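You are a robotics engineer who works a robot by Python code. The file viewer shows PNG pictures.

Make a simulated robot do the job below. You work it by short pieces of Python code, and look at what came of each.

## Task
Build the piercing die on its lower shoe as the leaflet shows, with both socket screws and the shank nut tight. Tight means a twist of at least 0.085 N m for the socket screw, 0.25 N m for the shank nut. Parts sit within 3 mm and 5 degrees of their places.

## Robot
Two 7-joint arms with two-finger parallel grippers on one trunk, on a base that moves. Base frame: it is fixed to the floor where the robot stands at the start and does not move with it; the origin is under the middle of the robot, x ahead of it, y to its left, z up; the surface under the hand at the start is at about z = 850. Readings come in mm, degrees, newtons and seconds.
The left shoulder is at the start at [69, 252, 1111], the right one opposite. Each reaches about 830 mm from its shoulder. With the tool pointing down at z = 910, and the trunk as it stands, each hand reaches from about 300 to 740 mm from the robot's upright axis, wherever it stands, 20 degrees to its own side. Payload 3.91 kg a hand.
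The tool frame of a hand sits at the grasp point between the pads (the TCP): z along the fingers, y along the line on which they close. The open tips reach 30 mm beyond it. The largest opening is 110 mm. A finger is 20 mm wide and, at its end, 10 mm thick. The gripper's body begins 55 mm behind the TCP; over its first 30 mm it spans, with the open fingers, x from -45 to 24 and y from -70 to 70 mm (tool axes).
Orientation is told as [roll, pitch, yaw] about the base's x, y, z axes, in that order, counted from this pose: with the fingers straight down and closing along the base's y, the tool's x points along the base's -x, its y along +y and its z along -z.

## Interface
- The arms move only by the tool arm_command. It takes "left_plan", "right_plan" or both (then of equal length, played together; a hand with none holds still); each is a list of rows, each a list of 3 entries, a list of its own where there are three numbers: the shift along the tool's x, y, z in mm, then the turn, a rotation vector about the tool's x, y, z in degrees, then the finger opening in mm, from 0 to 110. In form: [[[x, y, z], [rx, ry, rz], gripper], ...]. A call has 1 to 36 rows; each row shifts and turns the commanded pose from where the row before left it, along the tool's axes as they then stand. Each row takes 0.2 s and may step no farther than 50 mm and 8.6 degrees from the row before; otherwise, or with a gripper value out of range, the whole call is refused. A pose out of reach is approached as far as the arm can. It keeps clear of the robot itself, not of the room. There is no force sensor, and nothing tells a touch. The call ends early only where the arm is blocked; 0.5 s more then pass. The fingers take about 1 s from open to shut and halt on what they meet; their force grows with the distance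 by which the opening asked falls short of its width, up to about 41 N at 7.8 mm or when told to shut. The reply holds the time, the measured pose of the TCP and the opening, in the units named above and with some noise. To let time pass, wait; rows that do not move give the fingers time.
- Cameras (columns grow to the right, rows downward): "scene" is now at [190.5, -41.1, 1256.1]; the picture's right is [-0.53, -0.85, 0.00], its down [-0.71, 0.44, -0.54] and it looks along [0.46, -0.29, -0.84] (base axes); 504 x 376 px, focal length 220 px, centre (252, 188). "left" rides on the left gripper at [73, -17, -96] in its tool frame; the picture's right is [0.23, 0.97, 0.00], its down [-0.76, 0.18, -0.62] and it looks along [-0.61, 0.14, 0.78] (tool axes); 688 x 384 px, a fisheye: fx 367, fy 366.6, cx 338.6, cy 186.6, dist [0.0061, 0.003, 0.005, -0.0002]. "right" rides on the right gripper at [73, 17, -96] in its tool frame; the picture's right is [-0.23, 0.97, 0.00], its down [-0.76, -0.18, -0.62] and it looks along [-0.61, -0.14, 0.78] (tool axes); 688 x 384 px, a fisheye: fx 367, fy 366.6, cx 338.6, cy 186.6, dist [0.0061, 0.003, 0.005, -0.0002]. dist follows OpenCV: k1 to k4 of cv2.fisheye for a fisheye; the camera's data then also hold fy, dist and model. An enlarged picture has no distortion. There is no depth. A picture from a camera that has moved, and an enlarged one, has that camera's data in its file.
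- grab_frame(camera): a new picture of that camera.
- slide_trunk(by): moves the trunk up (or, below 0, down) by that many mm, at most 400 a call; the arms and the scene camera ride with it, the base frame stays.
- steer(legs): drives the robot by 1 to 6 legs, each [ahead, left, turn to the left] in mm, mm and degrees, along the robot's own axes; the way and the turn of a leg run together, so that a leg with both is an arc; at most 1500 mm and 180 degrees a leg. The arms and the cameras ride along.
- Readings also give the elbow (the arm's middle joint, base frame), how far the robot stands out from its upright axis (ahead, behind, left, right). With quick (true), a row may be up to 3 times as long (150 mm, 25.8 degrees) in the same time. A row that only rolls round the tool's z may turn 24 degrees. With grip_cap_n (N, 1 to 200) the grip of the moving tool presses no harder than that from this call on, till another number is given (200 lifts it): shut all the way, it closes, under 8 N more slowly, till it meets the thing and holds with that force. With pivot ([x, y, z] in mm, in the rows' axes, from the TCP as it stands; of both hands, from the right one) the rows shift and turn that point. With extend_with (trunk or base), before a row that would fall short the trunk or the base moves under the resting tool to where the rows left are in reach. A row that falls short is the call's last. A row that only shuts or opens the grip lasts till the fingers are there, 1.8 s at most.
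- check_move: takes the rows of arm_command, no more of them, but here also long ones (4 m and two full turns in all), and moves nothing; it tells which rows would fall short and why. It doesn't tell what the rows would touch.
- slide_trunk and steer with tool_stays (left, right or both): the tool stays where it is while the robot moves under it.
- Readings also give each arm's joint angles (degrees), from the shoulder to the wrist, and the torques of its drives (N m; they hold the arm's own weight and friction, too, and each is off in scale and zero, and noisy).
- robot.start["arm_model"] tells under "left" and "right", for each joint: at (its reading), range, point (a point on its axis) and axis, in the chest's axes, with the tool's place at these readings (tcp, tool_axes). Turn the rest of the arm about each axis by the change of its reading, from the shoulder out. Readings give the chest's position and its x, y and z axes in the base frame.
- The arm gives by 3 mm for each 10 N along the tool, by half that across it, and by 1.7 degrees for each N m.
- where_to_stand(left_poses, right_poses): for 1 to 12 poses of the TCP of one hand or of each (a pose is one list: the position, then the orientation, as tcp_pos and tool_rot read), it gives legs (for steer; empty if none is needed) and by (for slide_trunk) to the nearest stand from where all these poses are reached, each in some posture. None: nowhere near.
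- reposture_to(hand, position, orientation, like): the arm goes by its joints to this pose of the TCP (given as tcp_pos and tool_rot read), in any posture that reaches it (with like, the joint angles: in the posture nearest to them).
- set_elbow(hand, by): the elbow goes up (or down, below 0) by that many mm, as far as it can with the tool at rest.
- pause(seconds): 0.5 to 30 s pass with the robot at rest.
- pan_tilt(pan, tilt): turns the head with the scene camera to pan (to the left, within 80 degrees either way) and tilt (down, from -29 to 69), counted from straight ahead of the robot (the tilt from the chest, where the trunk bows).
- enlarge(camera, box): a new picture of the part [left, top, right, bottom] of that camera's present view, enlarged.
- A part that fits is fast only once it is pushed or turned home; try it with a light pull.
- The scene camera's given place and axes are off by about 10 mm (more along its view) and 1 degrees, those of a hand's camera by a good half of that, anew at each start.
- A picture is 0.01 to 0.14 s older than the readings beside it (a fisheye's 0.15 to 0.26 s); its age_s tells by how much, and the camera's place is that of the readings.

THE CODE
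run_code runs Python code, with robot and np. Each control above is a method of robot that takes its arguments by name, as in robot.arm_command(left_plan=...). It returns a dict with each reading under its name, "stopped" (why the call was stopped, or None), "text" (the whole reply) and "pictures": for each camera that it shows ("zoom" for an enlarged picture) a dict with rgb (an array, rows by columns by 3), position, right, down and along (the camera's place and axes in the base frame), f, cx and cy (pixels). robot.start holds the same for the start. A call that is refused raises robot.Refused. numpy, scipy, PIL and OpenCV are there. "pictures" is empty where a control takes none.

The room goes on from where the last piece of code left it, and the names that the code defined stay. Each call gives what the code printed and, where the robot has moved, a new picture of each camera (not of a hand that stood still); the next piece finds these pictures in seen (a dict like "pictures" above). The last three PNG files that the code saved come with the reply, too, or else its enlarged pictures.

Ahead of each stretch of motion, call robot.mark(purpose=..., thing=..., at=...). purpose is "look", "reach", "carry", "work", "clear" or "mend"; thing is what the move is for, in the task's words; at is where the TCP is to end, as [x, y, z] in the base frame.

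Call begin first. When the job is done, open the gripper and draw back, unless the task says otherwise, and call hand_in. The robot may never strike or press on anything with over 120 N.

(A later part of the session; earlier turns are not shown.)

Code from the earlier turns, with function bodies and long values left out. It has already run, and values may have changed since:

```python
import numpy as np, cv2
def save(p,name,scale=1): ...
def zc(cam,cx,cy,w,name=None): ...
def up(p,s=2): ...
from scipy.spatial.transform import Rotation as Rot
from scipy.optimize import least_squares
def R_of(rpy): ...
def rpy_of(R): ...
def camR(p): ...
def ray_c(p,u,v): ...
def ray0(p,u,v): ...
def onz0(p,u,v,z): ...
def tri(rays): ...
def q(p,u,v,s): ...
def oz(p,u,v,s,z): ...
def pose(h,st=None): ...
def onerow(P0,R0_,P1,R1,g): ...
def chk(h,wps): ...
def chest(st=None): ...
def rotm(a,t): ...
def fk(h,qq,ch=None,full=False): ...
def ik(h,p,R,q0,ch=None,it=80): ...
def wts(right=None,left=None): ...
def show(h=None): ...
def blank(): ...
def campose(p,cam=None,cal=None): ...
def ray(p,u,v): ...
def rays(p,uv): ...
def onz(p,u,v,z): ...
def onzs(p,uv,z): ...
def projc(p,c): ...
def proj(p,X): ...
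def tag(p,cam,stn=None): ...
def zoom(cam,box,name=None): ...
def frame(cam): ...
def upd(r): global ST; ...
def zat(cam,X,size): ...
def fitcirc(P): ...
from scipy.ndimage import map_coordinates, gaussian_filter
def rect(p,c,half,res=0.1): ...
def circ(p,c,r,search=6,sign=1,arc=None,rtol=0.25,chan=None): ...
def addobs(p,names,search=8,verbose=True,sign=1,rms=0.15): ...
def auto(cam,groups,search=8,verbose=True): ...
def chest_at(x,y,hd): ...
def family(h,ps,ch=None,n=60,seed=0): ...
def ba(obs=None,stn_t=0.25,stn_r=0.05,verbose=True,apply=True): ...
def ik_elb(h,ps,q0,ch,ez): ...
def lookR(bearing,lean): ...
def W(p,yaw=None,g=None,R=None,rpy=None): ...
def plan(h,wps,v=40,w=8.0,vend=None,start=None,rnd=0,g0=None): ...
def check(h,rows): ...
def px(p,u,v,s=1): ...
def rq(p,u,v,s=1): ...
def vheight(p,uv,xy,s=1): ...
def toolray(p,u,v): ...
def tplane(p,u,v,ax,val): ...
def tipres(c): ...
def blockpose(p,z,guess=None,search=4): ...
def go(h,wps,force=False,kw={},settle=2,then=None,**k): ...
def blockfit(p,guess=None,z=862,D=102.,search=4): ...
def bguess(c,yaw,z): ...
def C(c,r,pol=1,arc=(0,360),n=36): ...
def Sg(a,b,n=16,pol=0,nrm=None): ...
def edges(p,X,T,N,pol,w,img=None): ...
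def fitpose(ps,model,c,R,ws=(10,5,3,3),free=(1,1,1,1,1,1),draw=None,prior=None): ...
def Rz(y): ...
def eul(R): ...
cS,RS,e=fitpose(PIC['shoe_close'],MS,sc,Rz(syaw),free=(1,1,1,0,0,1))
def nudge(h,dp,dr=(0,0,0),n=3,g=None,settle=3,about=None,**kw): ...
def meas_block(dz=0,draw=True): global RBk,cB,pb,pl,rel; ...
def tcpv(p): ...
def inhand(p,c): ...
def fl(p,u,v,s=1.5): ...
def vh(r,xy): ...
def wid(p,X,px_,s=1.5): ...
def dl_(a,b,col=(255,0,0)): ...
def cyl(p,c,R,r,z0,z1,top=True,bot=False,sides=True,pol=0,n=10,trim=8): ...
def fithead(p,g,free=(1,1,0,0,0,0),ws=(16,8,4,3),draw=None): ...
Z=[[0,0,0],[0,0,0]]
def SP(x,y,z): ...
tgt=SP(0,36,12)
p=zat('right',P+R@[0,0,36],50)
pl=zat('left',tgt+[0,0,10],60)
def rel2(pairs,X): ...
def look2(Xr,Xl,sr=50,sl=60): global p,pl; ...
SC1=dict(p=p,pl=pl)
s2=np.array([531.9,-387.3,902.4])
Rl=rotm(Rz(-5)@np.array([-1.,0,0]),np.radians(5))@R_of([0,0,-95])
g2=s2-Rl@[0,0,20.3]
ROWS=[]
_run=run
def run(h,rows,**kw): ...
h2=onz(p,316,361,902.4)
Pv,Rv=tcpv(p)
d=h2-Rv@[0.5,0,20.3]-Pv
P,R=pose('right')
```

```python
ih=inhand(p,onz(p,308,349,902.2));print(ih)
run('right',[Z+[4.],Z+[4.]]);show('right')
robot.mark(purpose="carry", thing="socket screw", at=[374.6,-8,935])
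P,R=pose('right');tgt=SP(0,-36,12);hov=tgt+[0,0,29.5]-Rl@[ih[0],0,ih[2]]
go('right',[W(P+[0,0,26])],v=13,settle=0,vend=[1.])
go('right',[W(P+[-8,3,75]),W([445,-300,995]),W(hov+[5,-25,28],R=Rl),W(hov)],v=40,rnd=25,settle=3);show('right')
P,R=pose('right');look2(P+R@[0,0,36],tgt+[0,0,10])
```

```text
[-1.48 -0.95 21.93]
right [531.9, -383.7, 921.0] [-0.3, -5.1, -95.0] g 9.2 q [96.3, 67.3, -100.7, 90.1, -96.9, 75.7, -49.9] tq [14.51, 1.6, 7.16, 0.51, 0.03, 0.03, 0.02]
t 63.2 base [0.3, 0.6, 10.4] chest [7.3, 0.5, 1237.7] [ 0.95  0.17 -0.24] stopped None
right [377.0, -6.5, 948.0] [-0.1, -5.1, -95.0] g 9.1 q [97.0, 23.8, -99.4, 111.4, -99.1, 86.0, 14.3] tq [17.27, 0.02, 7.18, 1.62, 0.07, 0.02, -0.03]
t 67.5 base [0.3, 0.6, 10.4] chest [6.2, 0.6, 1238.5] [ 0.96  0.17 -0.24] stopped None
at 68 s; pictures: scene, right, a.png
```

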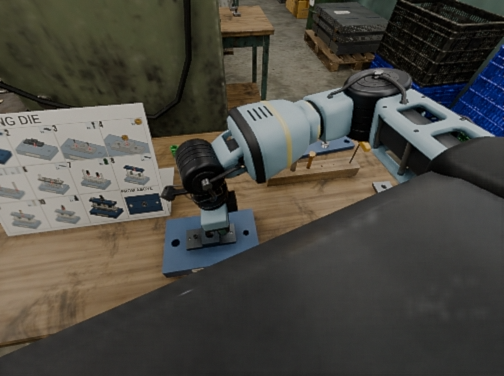

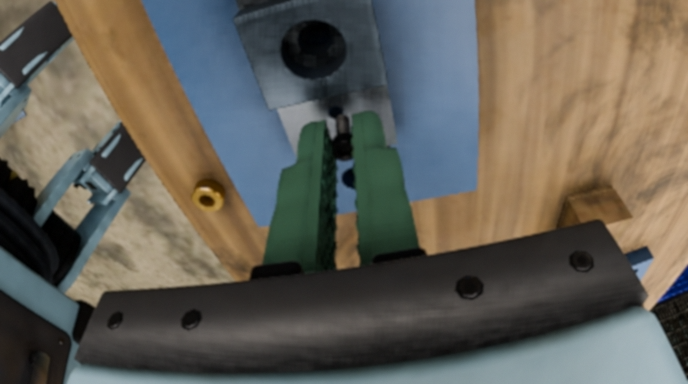

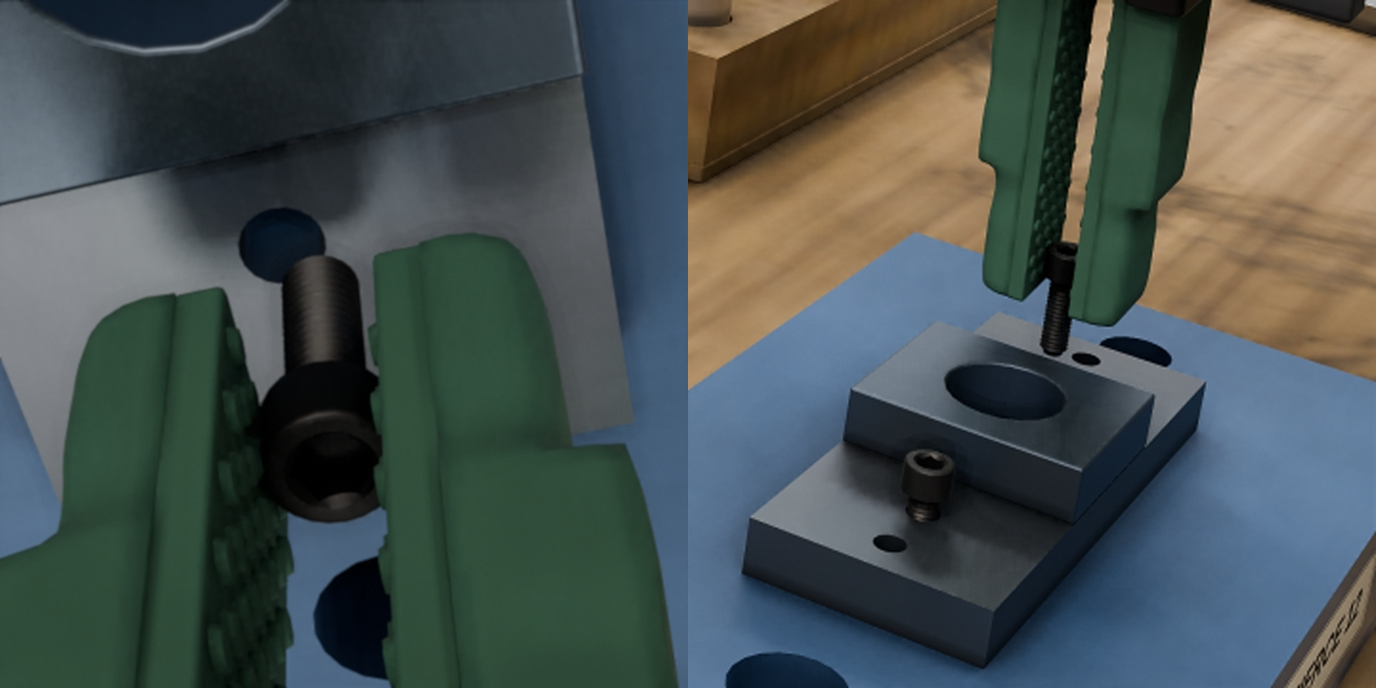

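```python
def shifted(rref,X,r):
    o,d=rref;return (r[0]+X-(o+d*((X-o)@d)),r[1])
Y,e=tri([shifted(ray(p,282.5,245),tgt,ray(p,320.5,288)),shifted(fl(pl,1086-688,359,1),SP(0,-51,12),fl(pl,1053-688,347,1))]);d=Y-tgt;print(RS.T@d,e)
nudge('right',[-d[0],-d[1],-(d[2]-1.5)],n=3);show('right')
P,R=pose('right');look2(P+R@[0,0,36],tgt+[0,0,10])
```

```text
[3.   0.17 7.44] [0.08 0.08]
right [373.8, -6.1, 942.0] [-0.1, -5.1, -95.0] g 9.1 q [96.3, 23.6, -99.9, 111.5, -99.9, 85.6, 14.8] tq [17.09, -0.55, 7.23, 1.48, 0.09, 0.04, 0.0]
t 68.8 base [0.3, 0.6, 10.4] chest [6.2, 0.6, 1238.5] [ 0.96  0.17 -0.24] stopped None
at 69 s; pictures: scene, right, a.png
```

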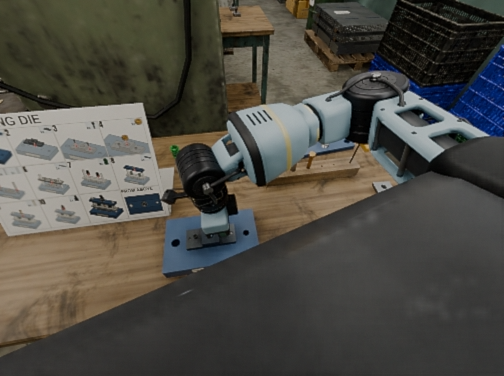

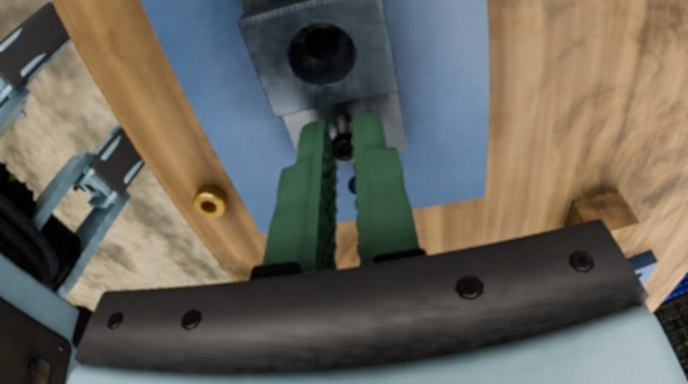

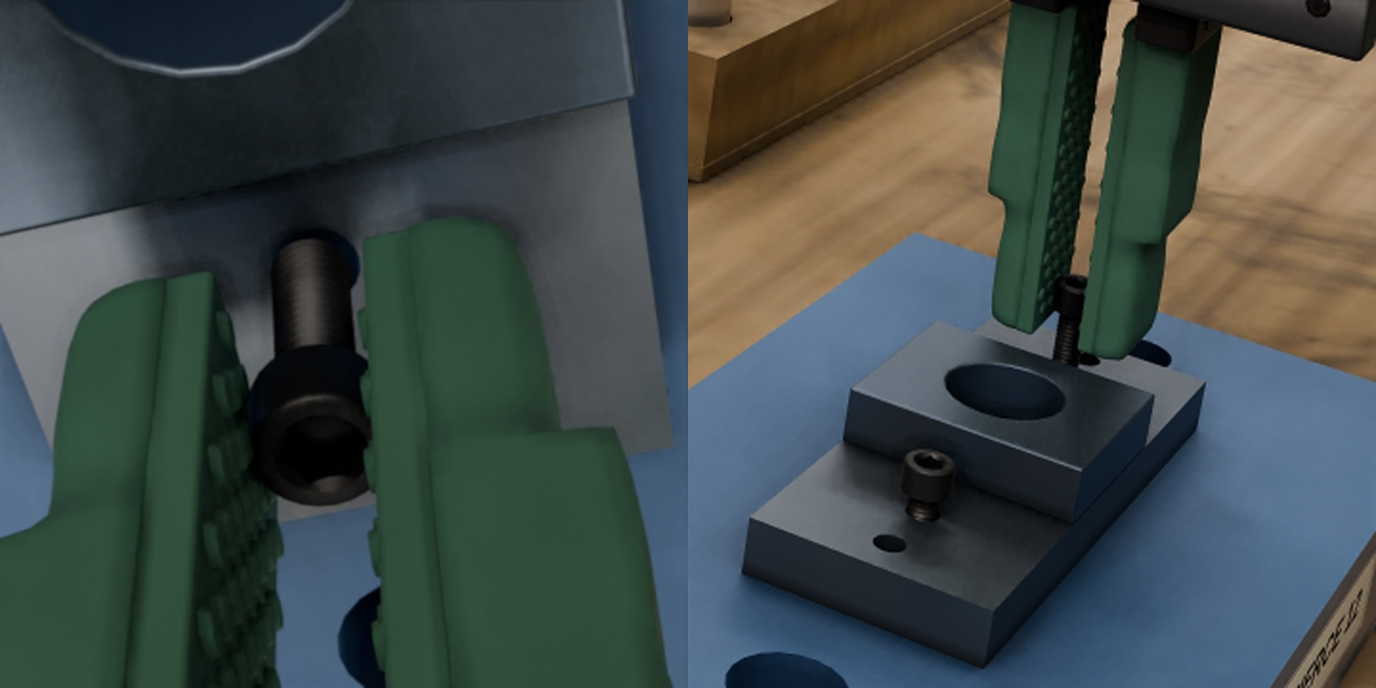

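```python
nudge('right',RS@[0.3,-0.3,-4.0],n=2,settle=3)
P,R=pose('right');p=zat('right',P+R@[0,0,36],50);pA=p
nudge('right',[0,0,-9.0],n=4,settle=3);show('right')
P,R=pose('right');look2(P+R@[0,0,36],tgt+[0,0,10])
```

```text
right [373.1, -6.9, 929.8] [-0.1, -5.1, -95.0] g 9.1 q [95.2, 23.5, -100.7, 110.8, -101.2, 84.7, 14.5] tq [17.48, 0.18, 7.18, 1.11, -0.18, 0.19, 0.01]
t 71.4 base [0.3, 0.6, 10.4] chest [6.0, 0.7, 1238.5] [ 0.96  0.17 -0.24] stopped None
at 71 s; pictures: scene, right, a.png
```

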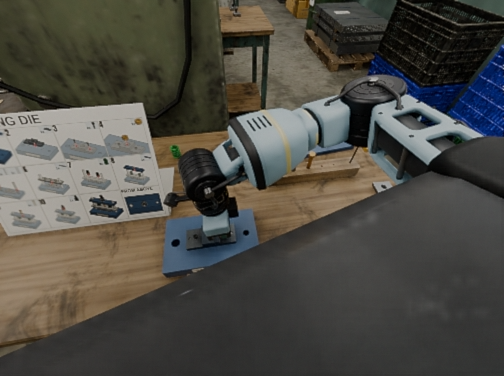

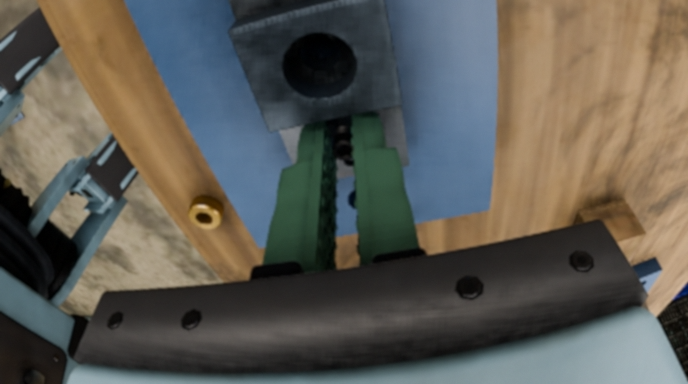

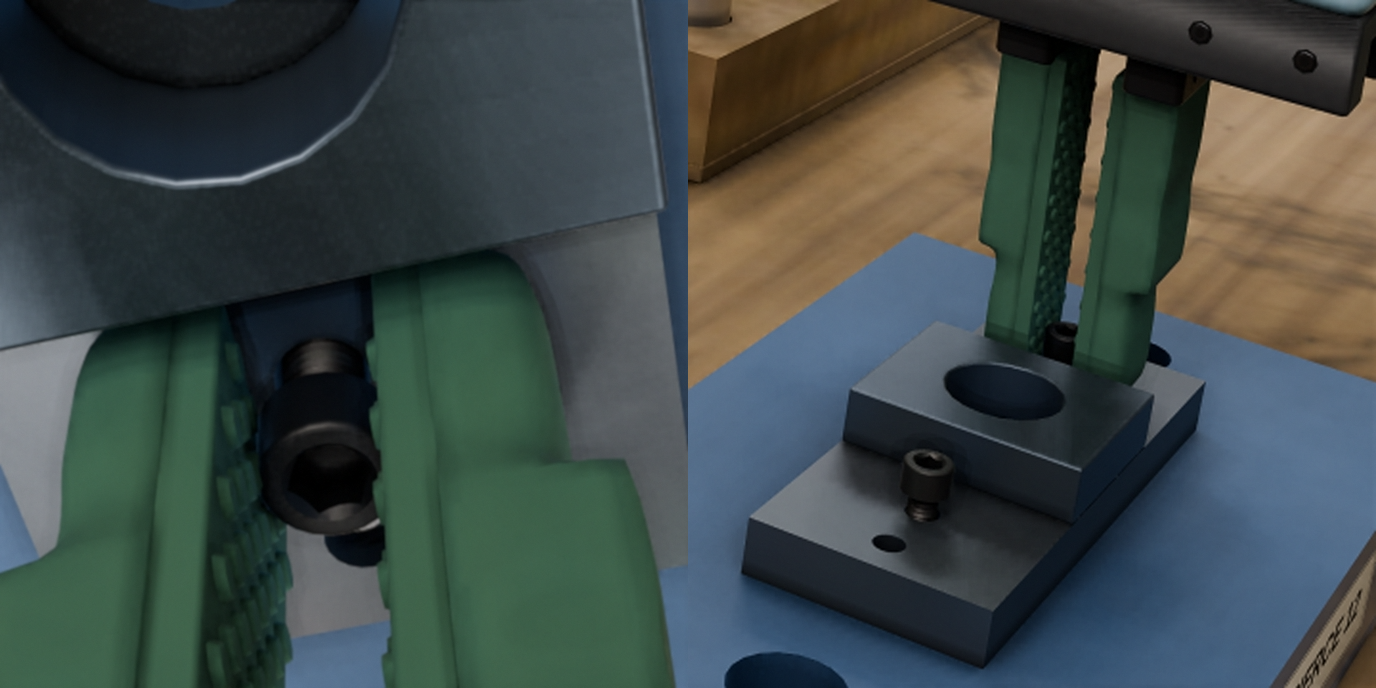

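```python
robot.mark(purpose="clear", thing="socket screw", at=[373,-7,975])
run('right',[Z+[22.]]+[Z+[22.]]*2)
P,R=pose('right');p=zat('right',P+R@[0,0,30],50);SC2=dict(p=p)
kc=np.array([526.5,-440.5,994.])
robot.mark(purpose="reach", thing="hex key", at=[526.5,-440.5,996])
go('right',[W(P+[0,0,45],g=24),W([440,-270,1050],-40,34),W(kc+[-8,10,75],-5.5,40),W(kc+[0,0,48],-5.5,40)],v=42,rnd=22,settle=3);show('right')
pk=zat('right',kc,130);save(up(pk,1.5),'b.png');save(p,'a.png')
```

```text
right [526.0, -439.7, 1039.9] [-0.1, 0.3, -5.5] g 40.1 q [106.1, 76.3, -93.8, 89.8, -89.4, 88.8, -150.7] tq [12.99, -0.49, 7.52, 0.53, 0.05, -0.05, 0.05]
t 76.1 base [0.3, 0.6, 10.4] chest [6.3, 2.0, 1239.1] [ 0.96  0.18 -0.24] stopped None
at 76 s; pictures: scene, right, b.png, a.png
```

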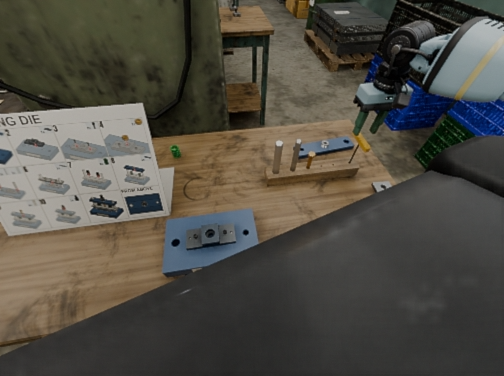

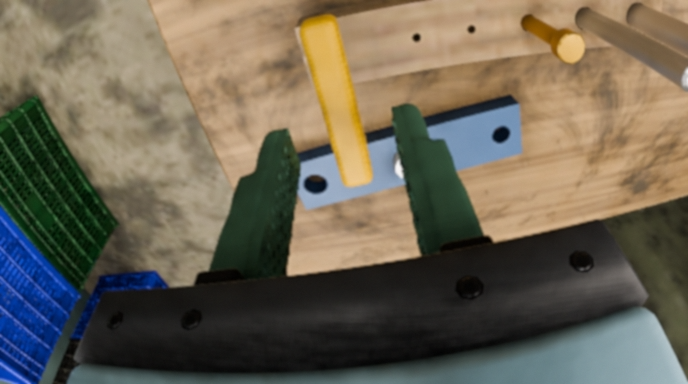

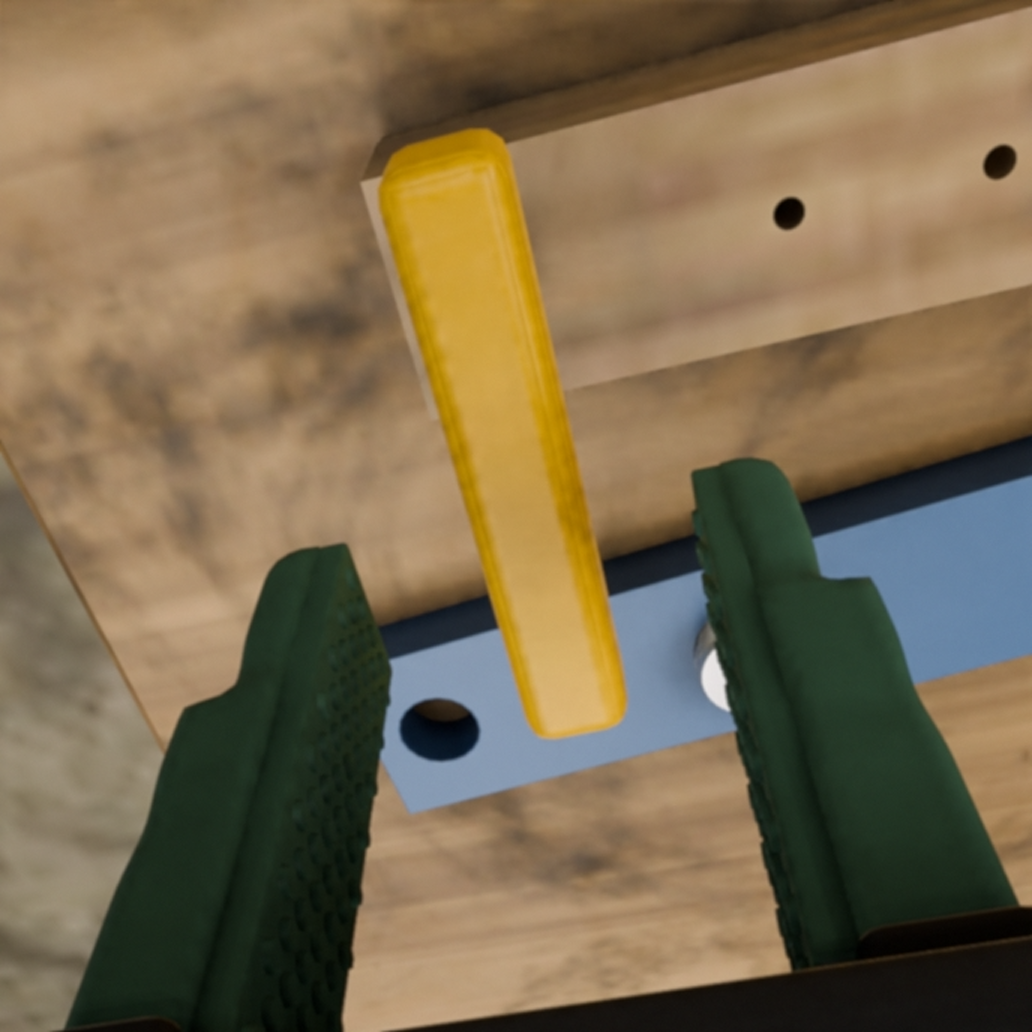

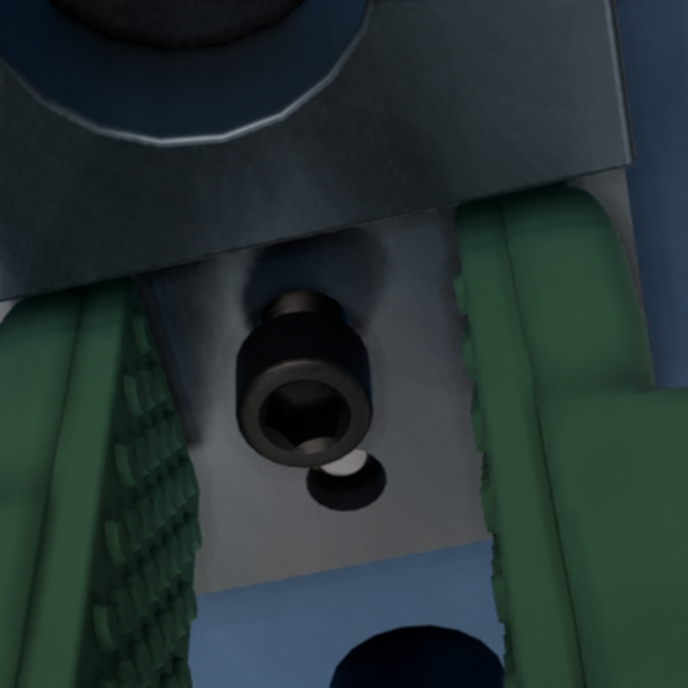

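```python
q_=[onz(pk,u/1.5,v/1.5,991.5) for u,v in((379,205),(524,708),(626,695),(513,170),(577,734),(440,158))]
print(np.array(q_))
a=(q_[0]+q_[3])/2;b=(q_[1]+q_[2])/2;hy=np.degrees(np.arctan2((b-a)[1],(b-a)[0]));print('yaw',hy,(q_[4]+q_[5])/2,np.linalg.norm(q_[4]-q_[5]))
print([onz(pk,u/1.5,v/1.5,890) for u,v in((789,213),(1000,161),(361,181))])
Pv,Rv=tcpv(pk);print(Pv,rpy_of(Rv))
pl=zat('left',kc-[0,0,45],130);ps=zat('scene',kc-[0,0,45],130)
save(np.ascontiguousarray(up(pl,1.5)[::-1,::-1]),'a.png');save(up(ps,2),'b.png')
```

```text
[[ 485.91 -443.5   991.5 ]
 [ 559.56 -450.15  991.5 ]
 [ 562.06 -434.82  991.5 ]
 [ 487.23 -427.73  991.5 ]
 [ 566.88 -443.95  991.5 ]
 [ 483.46 -435.1   991.5 ]]
yaw -5.2880533245263015 [ 525.17 -439.53  991.5 ] 83.88145527343504
[array([ 533.37, -386.87,  890.  ]), array([ 536.73, -347.12,  890.  ]), array([ 501.62, -463.86,  890.  ])]
[ 527.76 -438.62 1040.12] [ 0.01 -0.01 -5.43]
at 76 s; pictures: a.png, b.png
```

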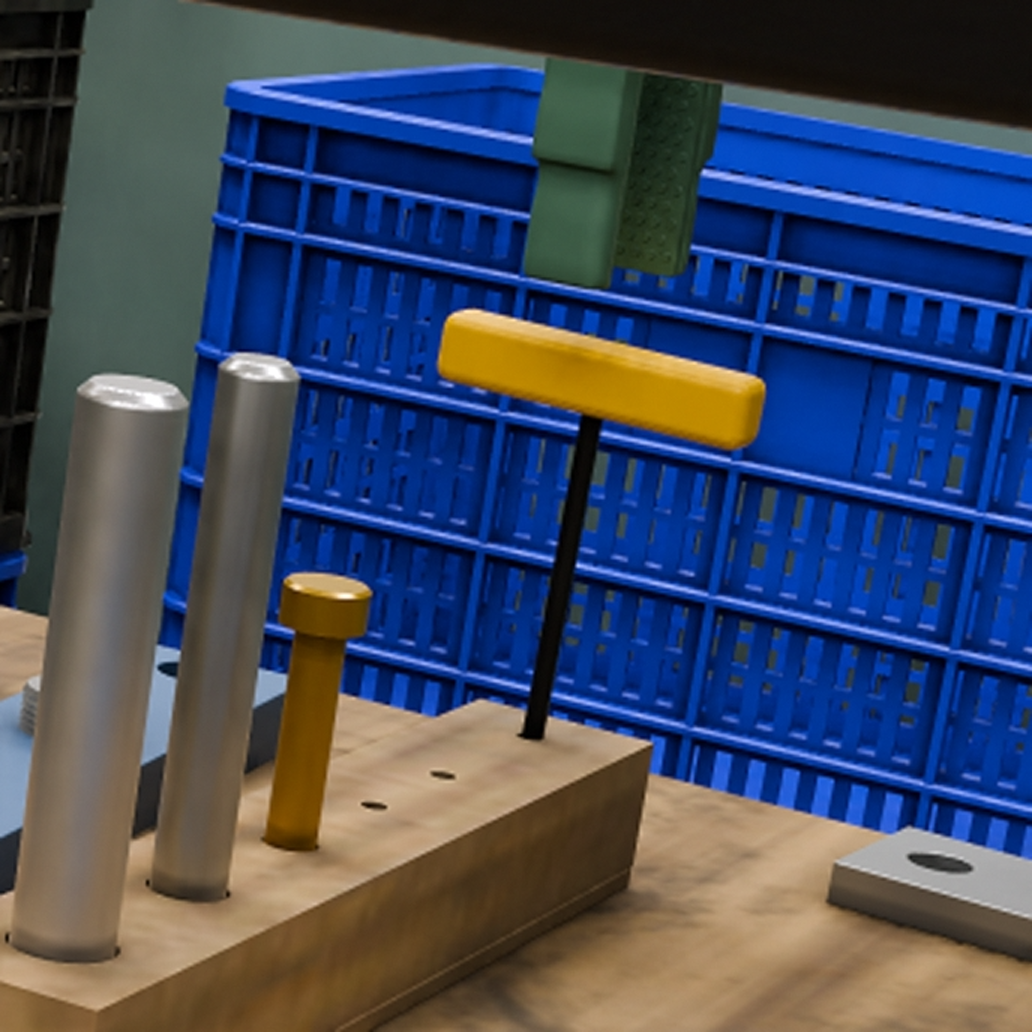

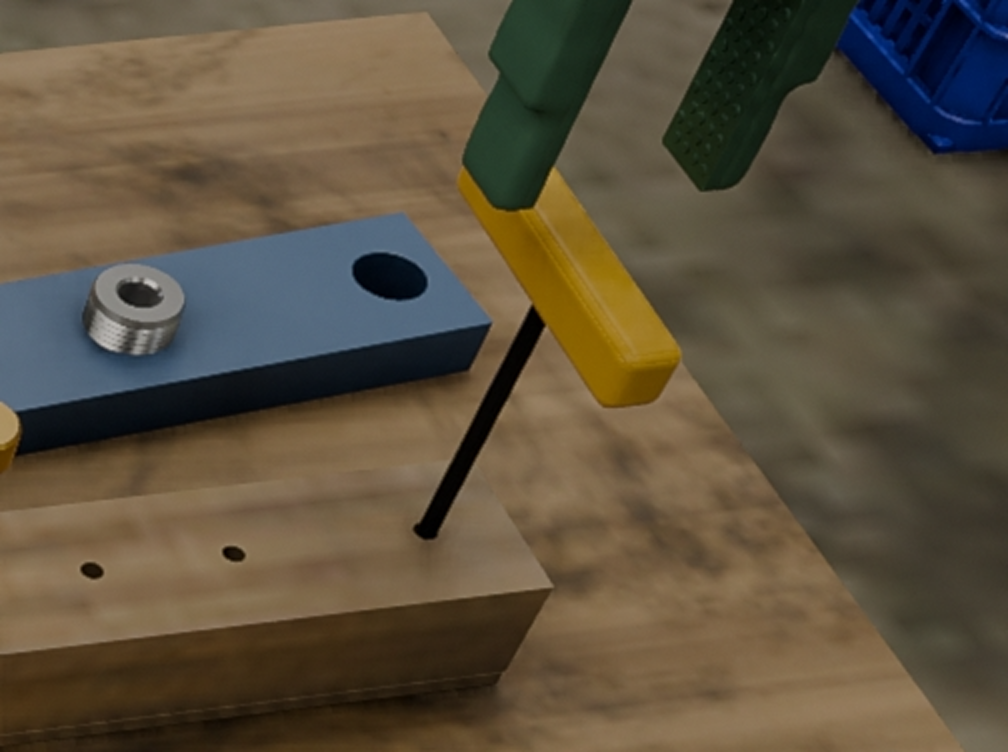

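```python
def darkline(p,a,b,w=14,n=25):
    """centre line of a dark rod between pixels a and b; returns the two fitted end pixels and the width"""
    img=gaussian_filter(p['rgb'].astype(float).max(2),.7);a=np.array(a,float);b=np.array(b,float);t=(b-a)/np.linalg.norm(b-a);nn=np.array([t[1],-t[0]])
    s=np.arange(-w,w+.01,.25);S=np.linspace(0,1,n);off=[];wd=[]
    for k in S:
        Q=a+(b-a)*k+nn*s[:,None]-.5;v=map_coordinates(img,[Q[:,1],Q[:,0]],order=1);i=gaussian_filter(v,6).argmin();lo=v[max(i-8,0):i+8].min()
        def edge(dr):
            j=i;side=v[i::dr];hi=side[:int(w*3)].max();thr=lo+.4*(min(hi,lo+90)-lo);k2=np.argmax(side>thr);return s[i]+dr*.25*(k2-.5)
        e1,e2=edge(1),edge(-1);off.append((e1+e2)/2);wd.append(e1-e2)
    off=np.array(off);wd=np.array(wd);r=least_squares(lambda x:x[0]+x[1]*S-off,[0,0],loss='cauchy',f_scale=.3)
    return a+nn*r.x[0],b+nn*(r.x[0]+r.x[1]),np.median(wd)
def planeof(p,a,b):
    o,d1=ray(p,*a);_,d2=ray(p,*b);n=np.cross(d1,d2);return o,n/np.linalg.norm(n)
def lineat(pls,z):
    A=np.array([n[:2] for o,n in pls]);b=np.array([n@o-n[2]*z for o,n in pls]);return np.r_[np.linalg.lstsq(A,b,rcond=None)[0],z]
a1,b1,w1=darkline(pl,(688-590/1.5,688-428/1.5),(688-536/1.5,688-728/1.5));a2,b2,w2=darkline(ps,(533/2,325/2),(430/2,525/2))
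pls=[planeof(pl,a1,b1),planeof(ps,a2,b2)];lo,hi=lineat(pls,890),lineat(pls,990);print(lo,hi,np.degrees((hi-lo)/100),w1,w2)
blank()
```

```text
[ 527.63 -442.02  890.  ] [ 525.64 -441.13  990.  ] [-1.14  0.51 57.3 ] 12.75 9.0
at 76 s; pictures: z.png
```

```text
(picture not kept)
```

```python
def tiltR(v):
    v=np.array(v,float)/np.linalg.norm(v);a=np.cross([0,0,1.],v);return Rot.from_rotvec(a).as_matrix()
Rk=tiltR([-0.02,0.008,1])@R_of([0,0,-5.3])
dr=Rot.from_matrix(Rk@Rv.T).as_rotvec(degrees=True);d=np.array([525.1,-439.5,996])-Pv;print(d,dr)
nudge('right',d,dr,n=4,g=28);show('right')
P,R=pose('right');pk=zat('right',P+R@[5,0,5],130);save(up(pk,1.5),'b.png')
pl=zat('left',kc-[0,0,25],130);save(np.ascontiguousarray(up(pl,1.5)[::-1,::-1]),'a.png')
```

```text
[ -2.66  -0.88 -44.12] [-0.47 -1.14  0.13]
right [523.5, -438.3, 997.4] [-0.3, -0.8, -5.5] g 27.7 q [101.1, 76.9, -95.2, 90.8, -91.4, 81.8, -150.0] tq [12.82, 0.83, 7.62, 0.51, 0.1, -0.01, 0.02]
t 77.6 base [0.3, 0.6, 10.4] chest [6.3, 2.0, 1239.1] [ 0.96  0.18 -0.24] stopped None
at 78 s; pictures: scene, right, b.png, a.png
```

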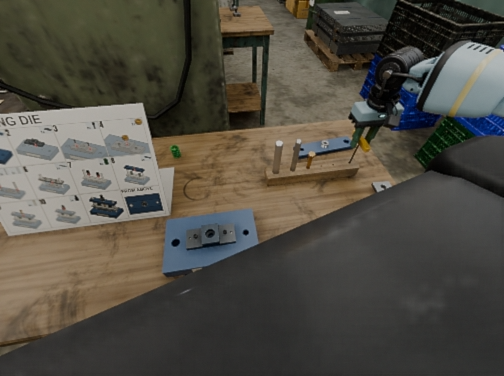

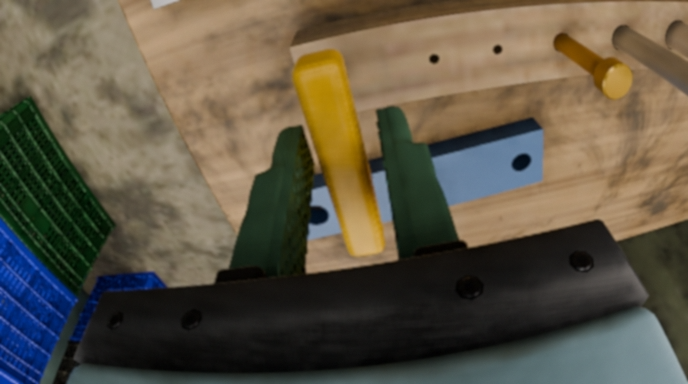

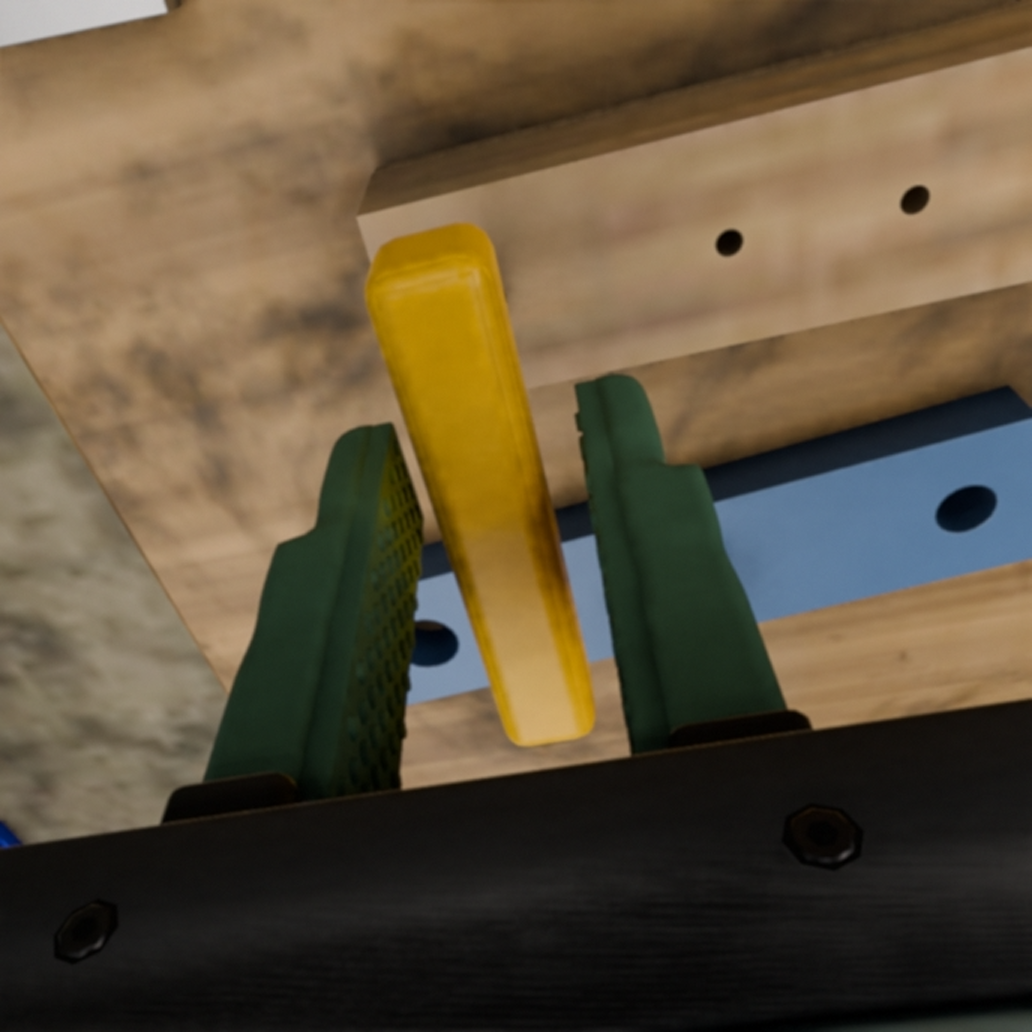

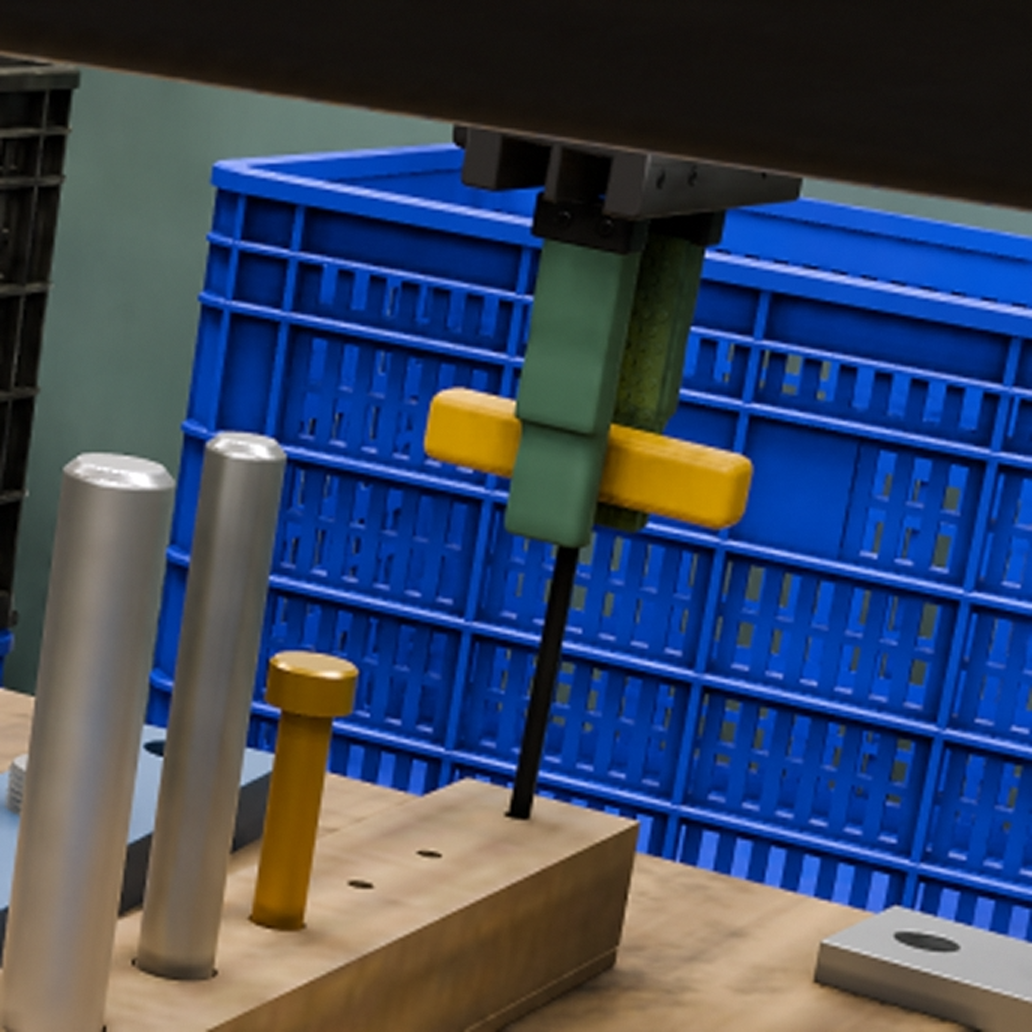

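```python
Pv,Rv=tcpv(pk);print(Pv,rpy_of(Rv))
for z in(991.5,):
    q_=np.array([inhand(pk,onz(pk,u/1.5,v/1.5,z)) for u,v in((368,308),(503,718),(593,705),(497,270),(551,743),(428,258))]);print(q_)
a1,b1,w1=darkline(pl,(688-566/1.5,688-560/1.5),(688-522/1.5,688-806/1.5))
KEYREST=dict(P=Pv.copy(),R=Rv.copy(),tcp=pose('right'),pk=pk)
blank()
```

```text
[ 523.57 -440.98  997.71] [-0.19 -1.04 -5.33]
[[ 37.15  -7.53   5.56]
 [-37.37  -7.13   6.91]
 [-37.55   8.3    6.86]
 [ 38.17   8.42   5.49]
 [-45.59  -0.31   7.04]
 [ 41.3    1.     5.46]]
at 78 s; pictures: z.png
```

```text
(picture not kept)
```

```python
nudge('right',[1.7,0.4,-0.5],n=1,settle=1)
run('right',[Z+[0.],Z+[0.],Z+[0.]]);show('right')
pk=zat('right',pose('right')[0],130);Pv,Rv=tcpv(pk);KEYREST.update(P=Pv.copy(),R=Rv.copy(),tcp=pose('right'),pk=pk)
robot.mark(purpose="carry", thing="hex key", at=[381,63,1050])
P,R=pose('right')
go('right',[W(P-R[:,2]*62)],v=16,settle=3);show('right')
P,R=pose('right');pk=zat('right',P+R@[5,0,30],130)
pl=zat('left',P-[0,0,95],130);ps=zat('scene',P-[0,0,95],130)
save(up(pk,1.5),'c.png');save(np.ascontiguousarray(up(pl,1.5)[::-1,::-1]),'a.png');save(up(ps,2),'b.png')
```

```text
right [523.8, -439.6, 996.6] [-0.3, -1.4, -5.4] g 15.4 q [101.1, 76.8, -95.1, 90.8, -91.7, 81.4, -149.9] tq [12.42, 0.34, 7.56, 0.21, 0.07, -0.05, 0.01]
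t 79.1 base [0.3, 0.6, 10.4] chest [6.3, 2.0, 1239.1] [ 0.96  0.18 -0.24] stopped None
right [523.1, -439.9, 1058.1] [-0.3, -1.3, -5.5] g 15.4 q [106.0, 77.5, -90.5, 91.8, -90.4, 90.8, -149.9] tq [12.14, -0.43, 7.61, 0.27, 0.07, -0.08, 0.01]
t 81.0 base [0.3, 0.6, 10.4] chest [6.4, 2.0, 1239.1] [ 0.96  0.18 -0.24] stopped None
at 81 s; pictures: scene, right, c.png, a.png, b.png
```

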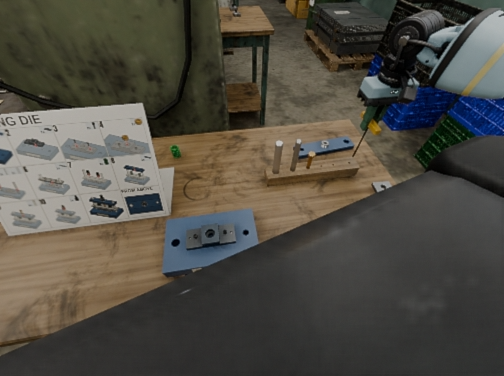

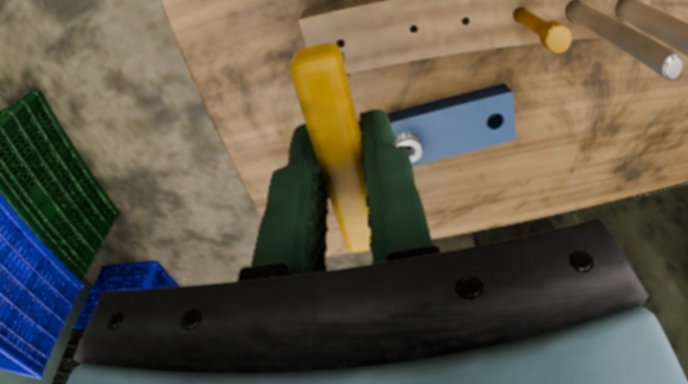

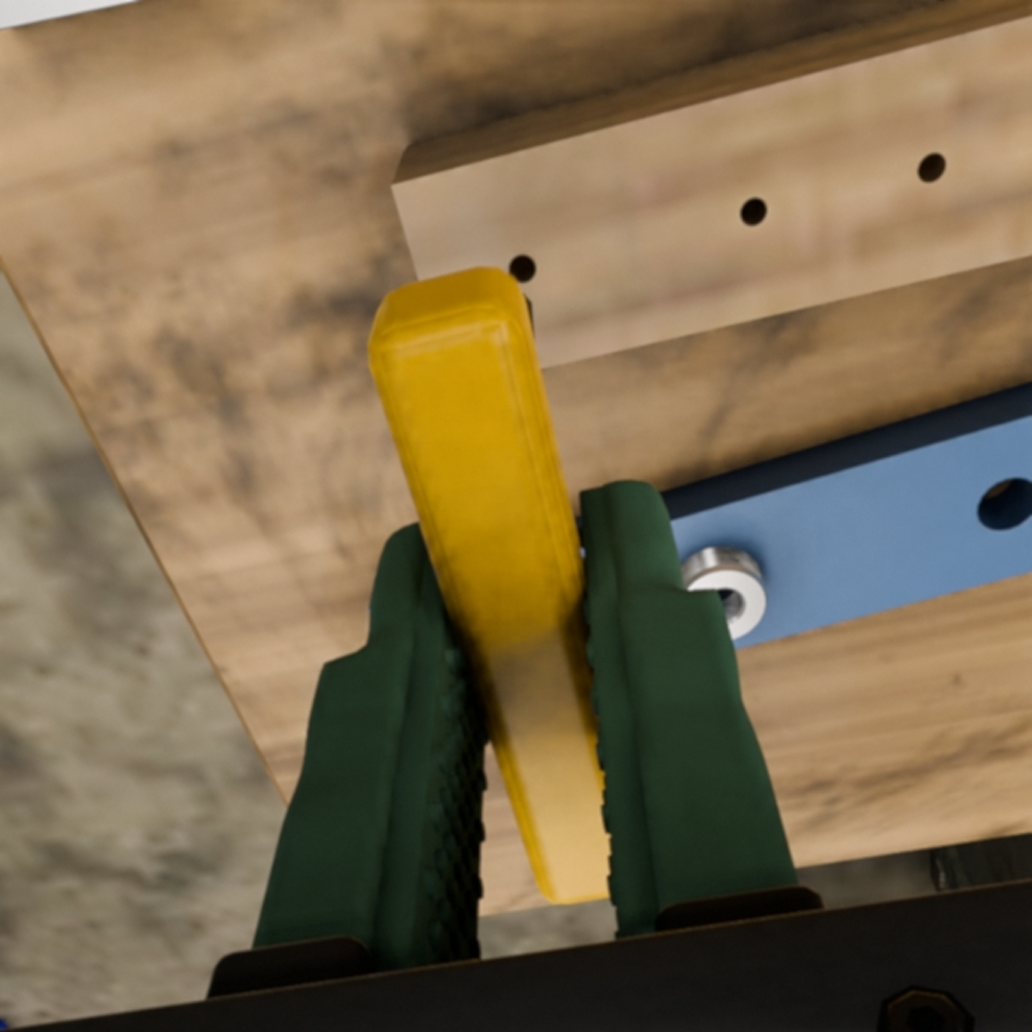

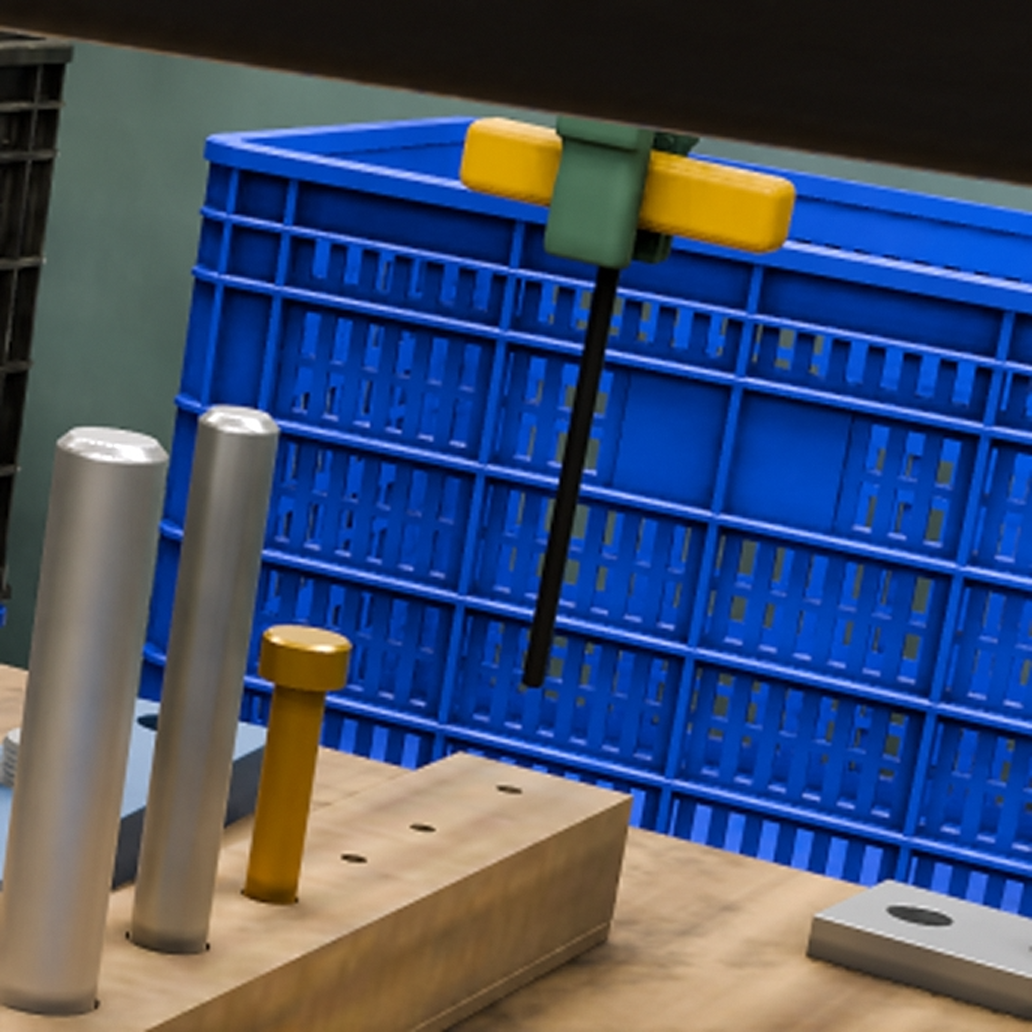

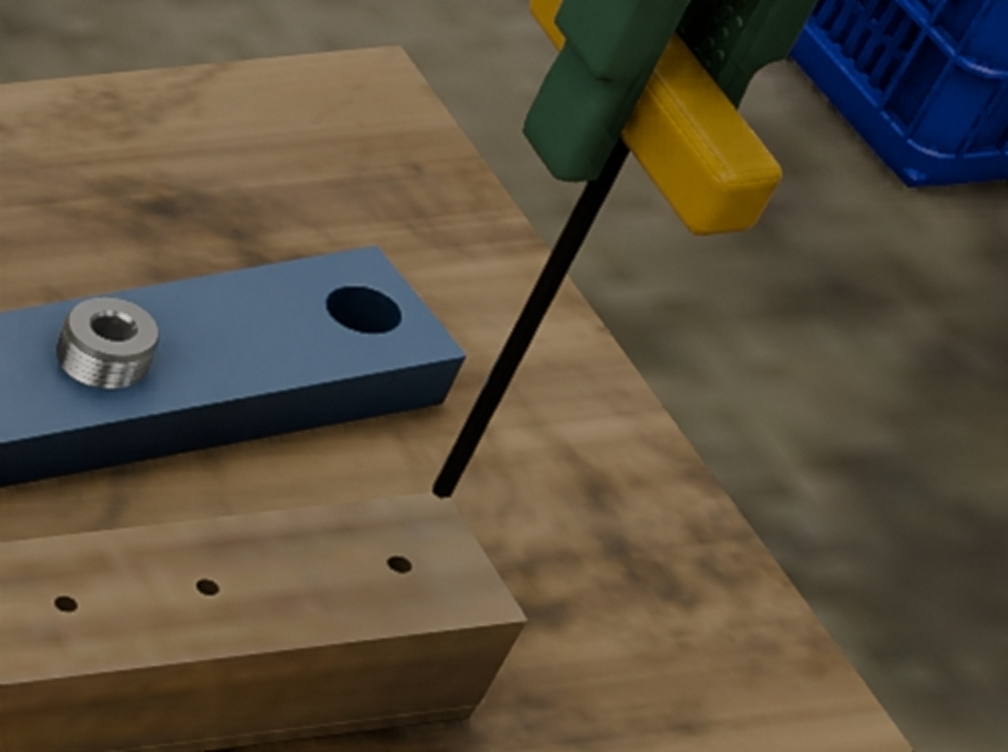

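```python
kh=onz(pk,523/1.5,268/1.5,890.3);print('hole',kh,circ(pk,kh,3.1,1))
def shiftof(rref,X):
    o,d=rref;return X-(o+d*((X-o)@d))
shl=shiftof(fl(pl,509,790),kh);shs=shiftof(rq(ps,399,564,2),kh);print(shl,shs)
a1,b1,w1=darkline(pl,(688-606/1.5,688-280/1.5),(688-535/1.5,688-672/1.5));a2,b2,w2=darkline(ps,(592/2,200/2),(447/2,483/2))
pls=[planeof(pl,a1,b1),planeof(ps,a2,b2)];pls=[(pls[0][0]+shl,pls[0][1]),(pls[1][0]+shs,pls[1][1])]
r1=fl(pl,532,684);r2=rq(ps,442,491,2);tip,e=tri([(r1[0]+shl,r1[1]),(r2[0]+shs,r2[1])]);print(tip,e)
lo,hi=lineat(pls,tip[2]),lineat(pls,1040);print('tip',inhand(pk,lo),'top',inhand(pk,hi))
KT=inhand(pk,lo);KU=inhand(pk,hi)
# hex sockets, seen from above
def topview(p,c,half=7,res=0.035): return rect(p,c,half,res)
c1=onz(SC1['p'],324,400,909.7);c2=onz(SC2['p'],304,414,909.7);print(c1,c2)
im=np.concatenate([topview(SC1['p'],c1),topview(SC2['p'],c2)],1).astype(float)
save(np.clip((im/90)**.7*255,0,255).astype(np.uint8),'a.png')
```

```text
hole [ 529.33 -441.83  890.3 ] {'c': array([ 529.52, -442.01,  890.3 ]), 'r': np.float64(3.1241366932016525), 'rms': 0.01489660977179046, 'n': np.float64(0.8472222222222222), 'con': 3.122098824915639, 'd': array([ 0.01, -0.38,  0.93])}
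[1.07 0.2  0.4 ] [ 0.66  0.93 -0.26]
[ 528.01 -442.4   918.81] [0.09 0.09]
tip [  0.23  -2.22 141.31] top [ 0.41 -0.92 20.08]
[381.14  64.45 909.7 ] [374.44  -7.42 909.7 ]
at 81 s; pictures: a.png
```

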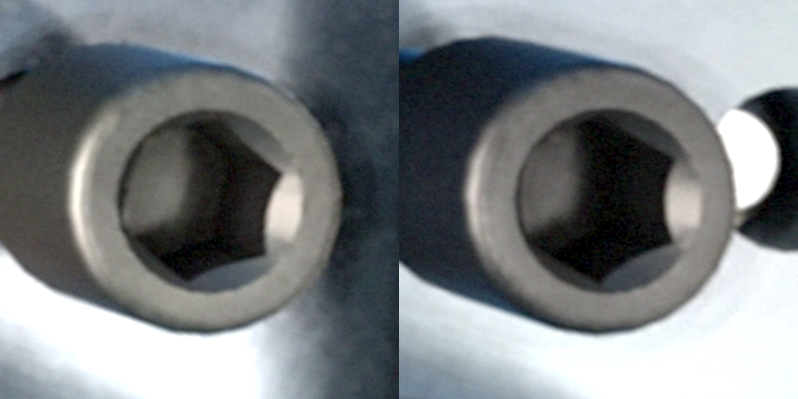

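```python
KT=np.array([0.2,-1.4,141.3]);KU=np.array([0.4,0,20.])
kax=(KT-KU)/np.linalg.norm(KT-KU)
Rfix=Rot.from_rotvec(np.cross(kax,[0,0,1.])).as_matrix()     # turns the shaft onto the tool's z
def Rkey(yaw): return R_of([0,0,yaw])@Rfix
def keypose(tip,yaw): R=Rkey(yaw);return np.array(tip)-R@KT,R
H1=SP(0,36,24);H2=SP(0,-36,24)
P1,R1k=keypose(H1+[0,0,6],53)
wps=[W([465,-385,1080],R=Rkey(-5)),W([410,-120,1085],R=Rkey(15)),W(P1+[2,-15,18],R=R1k),W(P1,R=R1k)]
rows=plan('right',wps,v=40,rnd=20)
print(check('right',rows+[[[0,0,0],[0,0,100],0]]*3))
go('right',wps,v=40,rnd=20,settle=3);show('right')
def look3(X,s=60,wide=None):
    global pl,ps
    pl=zat('left',X,s);ps=zat('scene',X,s)
    b=up(ps,688/376)[:688];w=b.shape[1];b=b[:,(w-688)//2:(w-688)//2+688]
    save(np.ascontiguousarray(np.concatenate([pl['rgb'][::-1,::-1],b],1)),'a.png')
look3(H1+[0,0,15])
```

```text
every row is in reach
right [382.6, 63.2, 1057.1] [0.7, 0.2, 53.1] g 15.3 q [108.1, 16.0, -91.8, 105.2, -85.7, 87.8, -133.6] tq [17.91, -0.31, 7.67, -0.1, 0.13, 0.0, 0.03]
t 84.9 base [0.3, 0.6, 10.4] chest [6.7, 1.9, 1237.0] [ 0.95  0.17 -0.24] stopped None
at 85 s; pictures: scene, right, a.png
```

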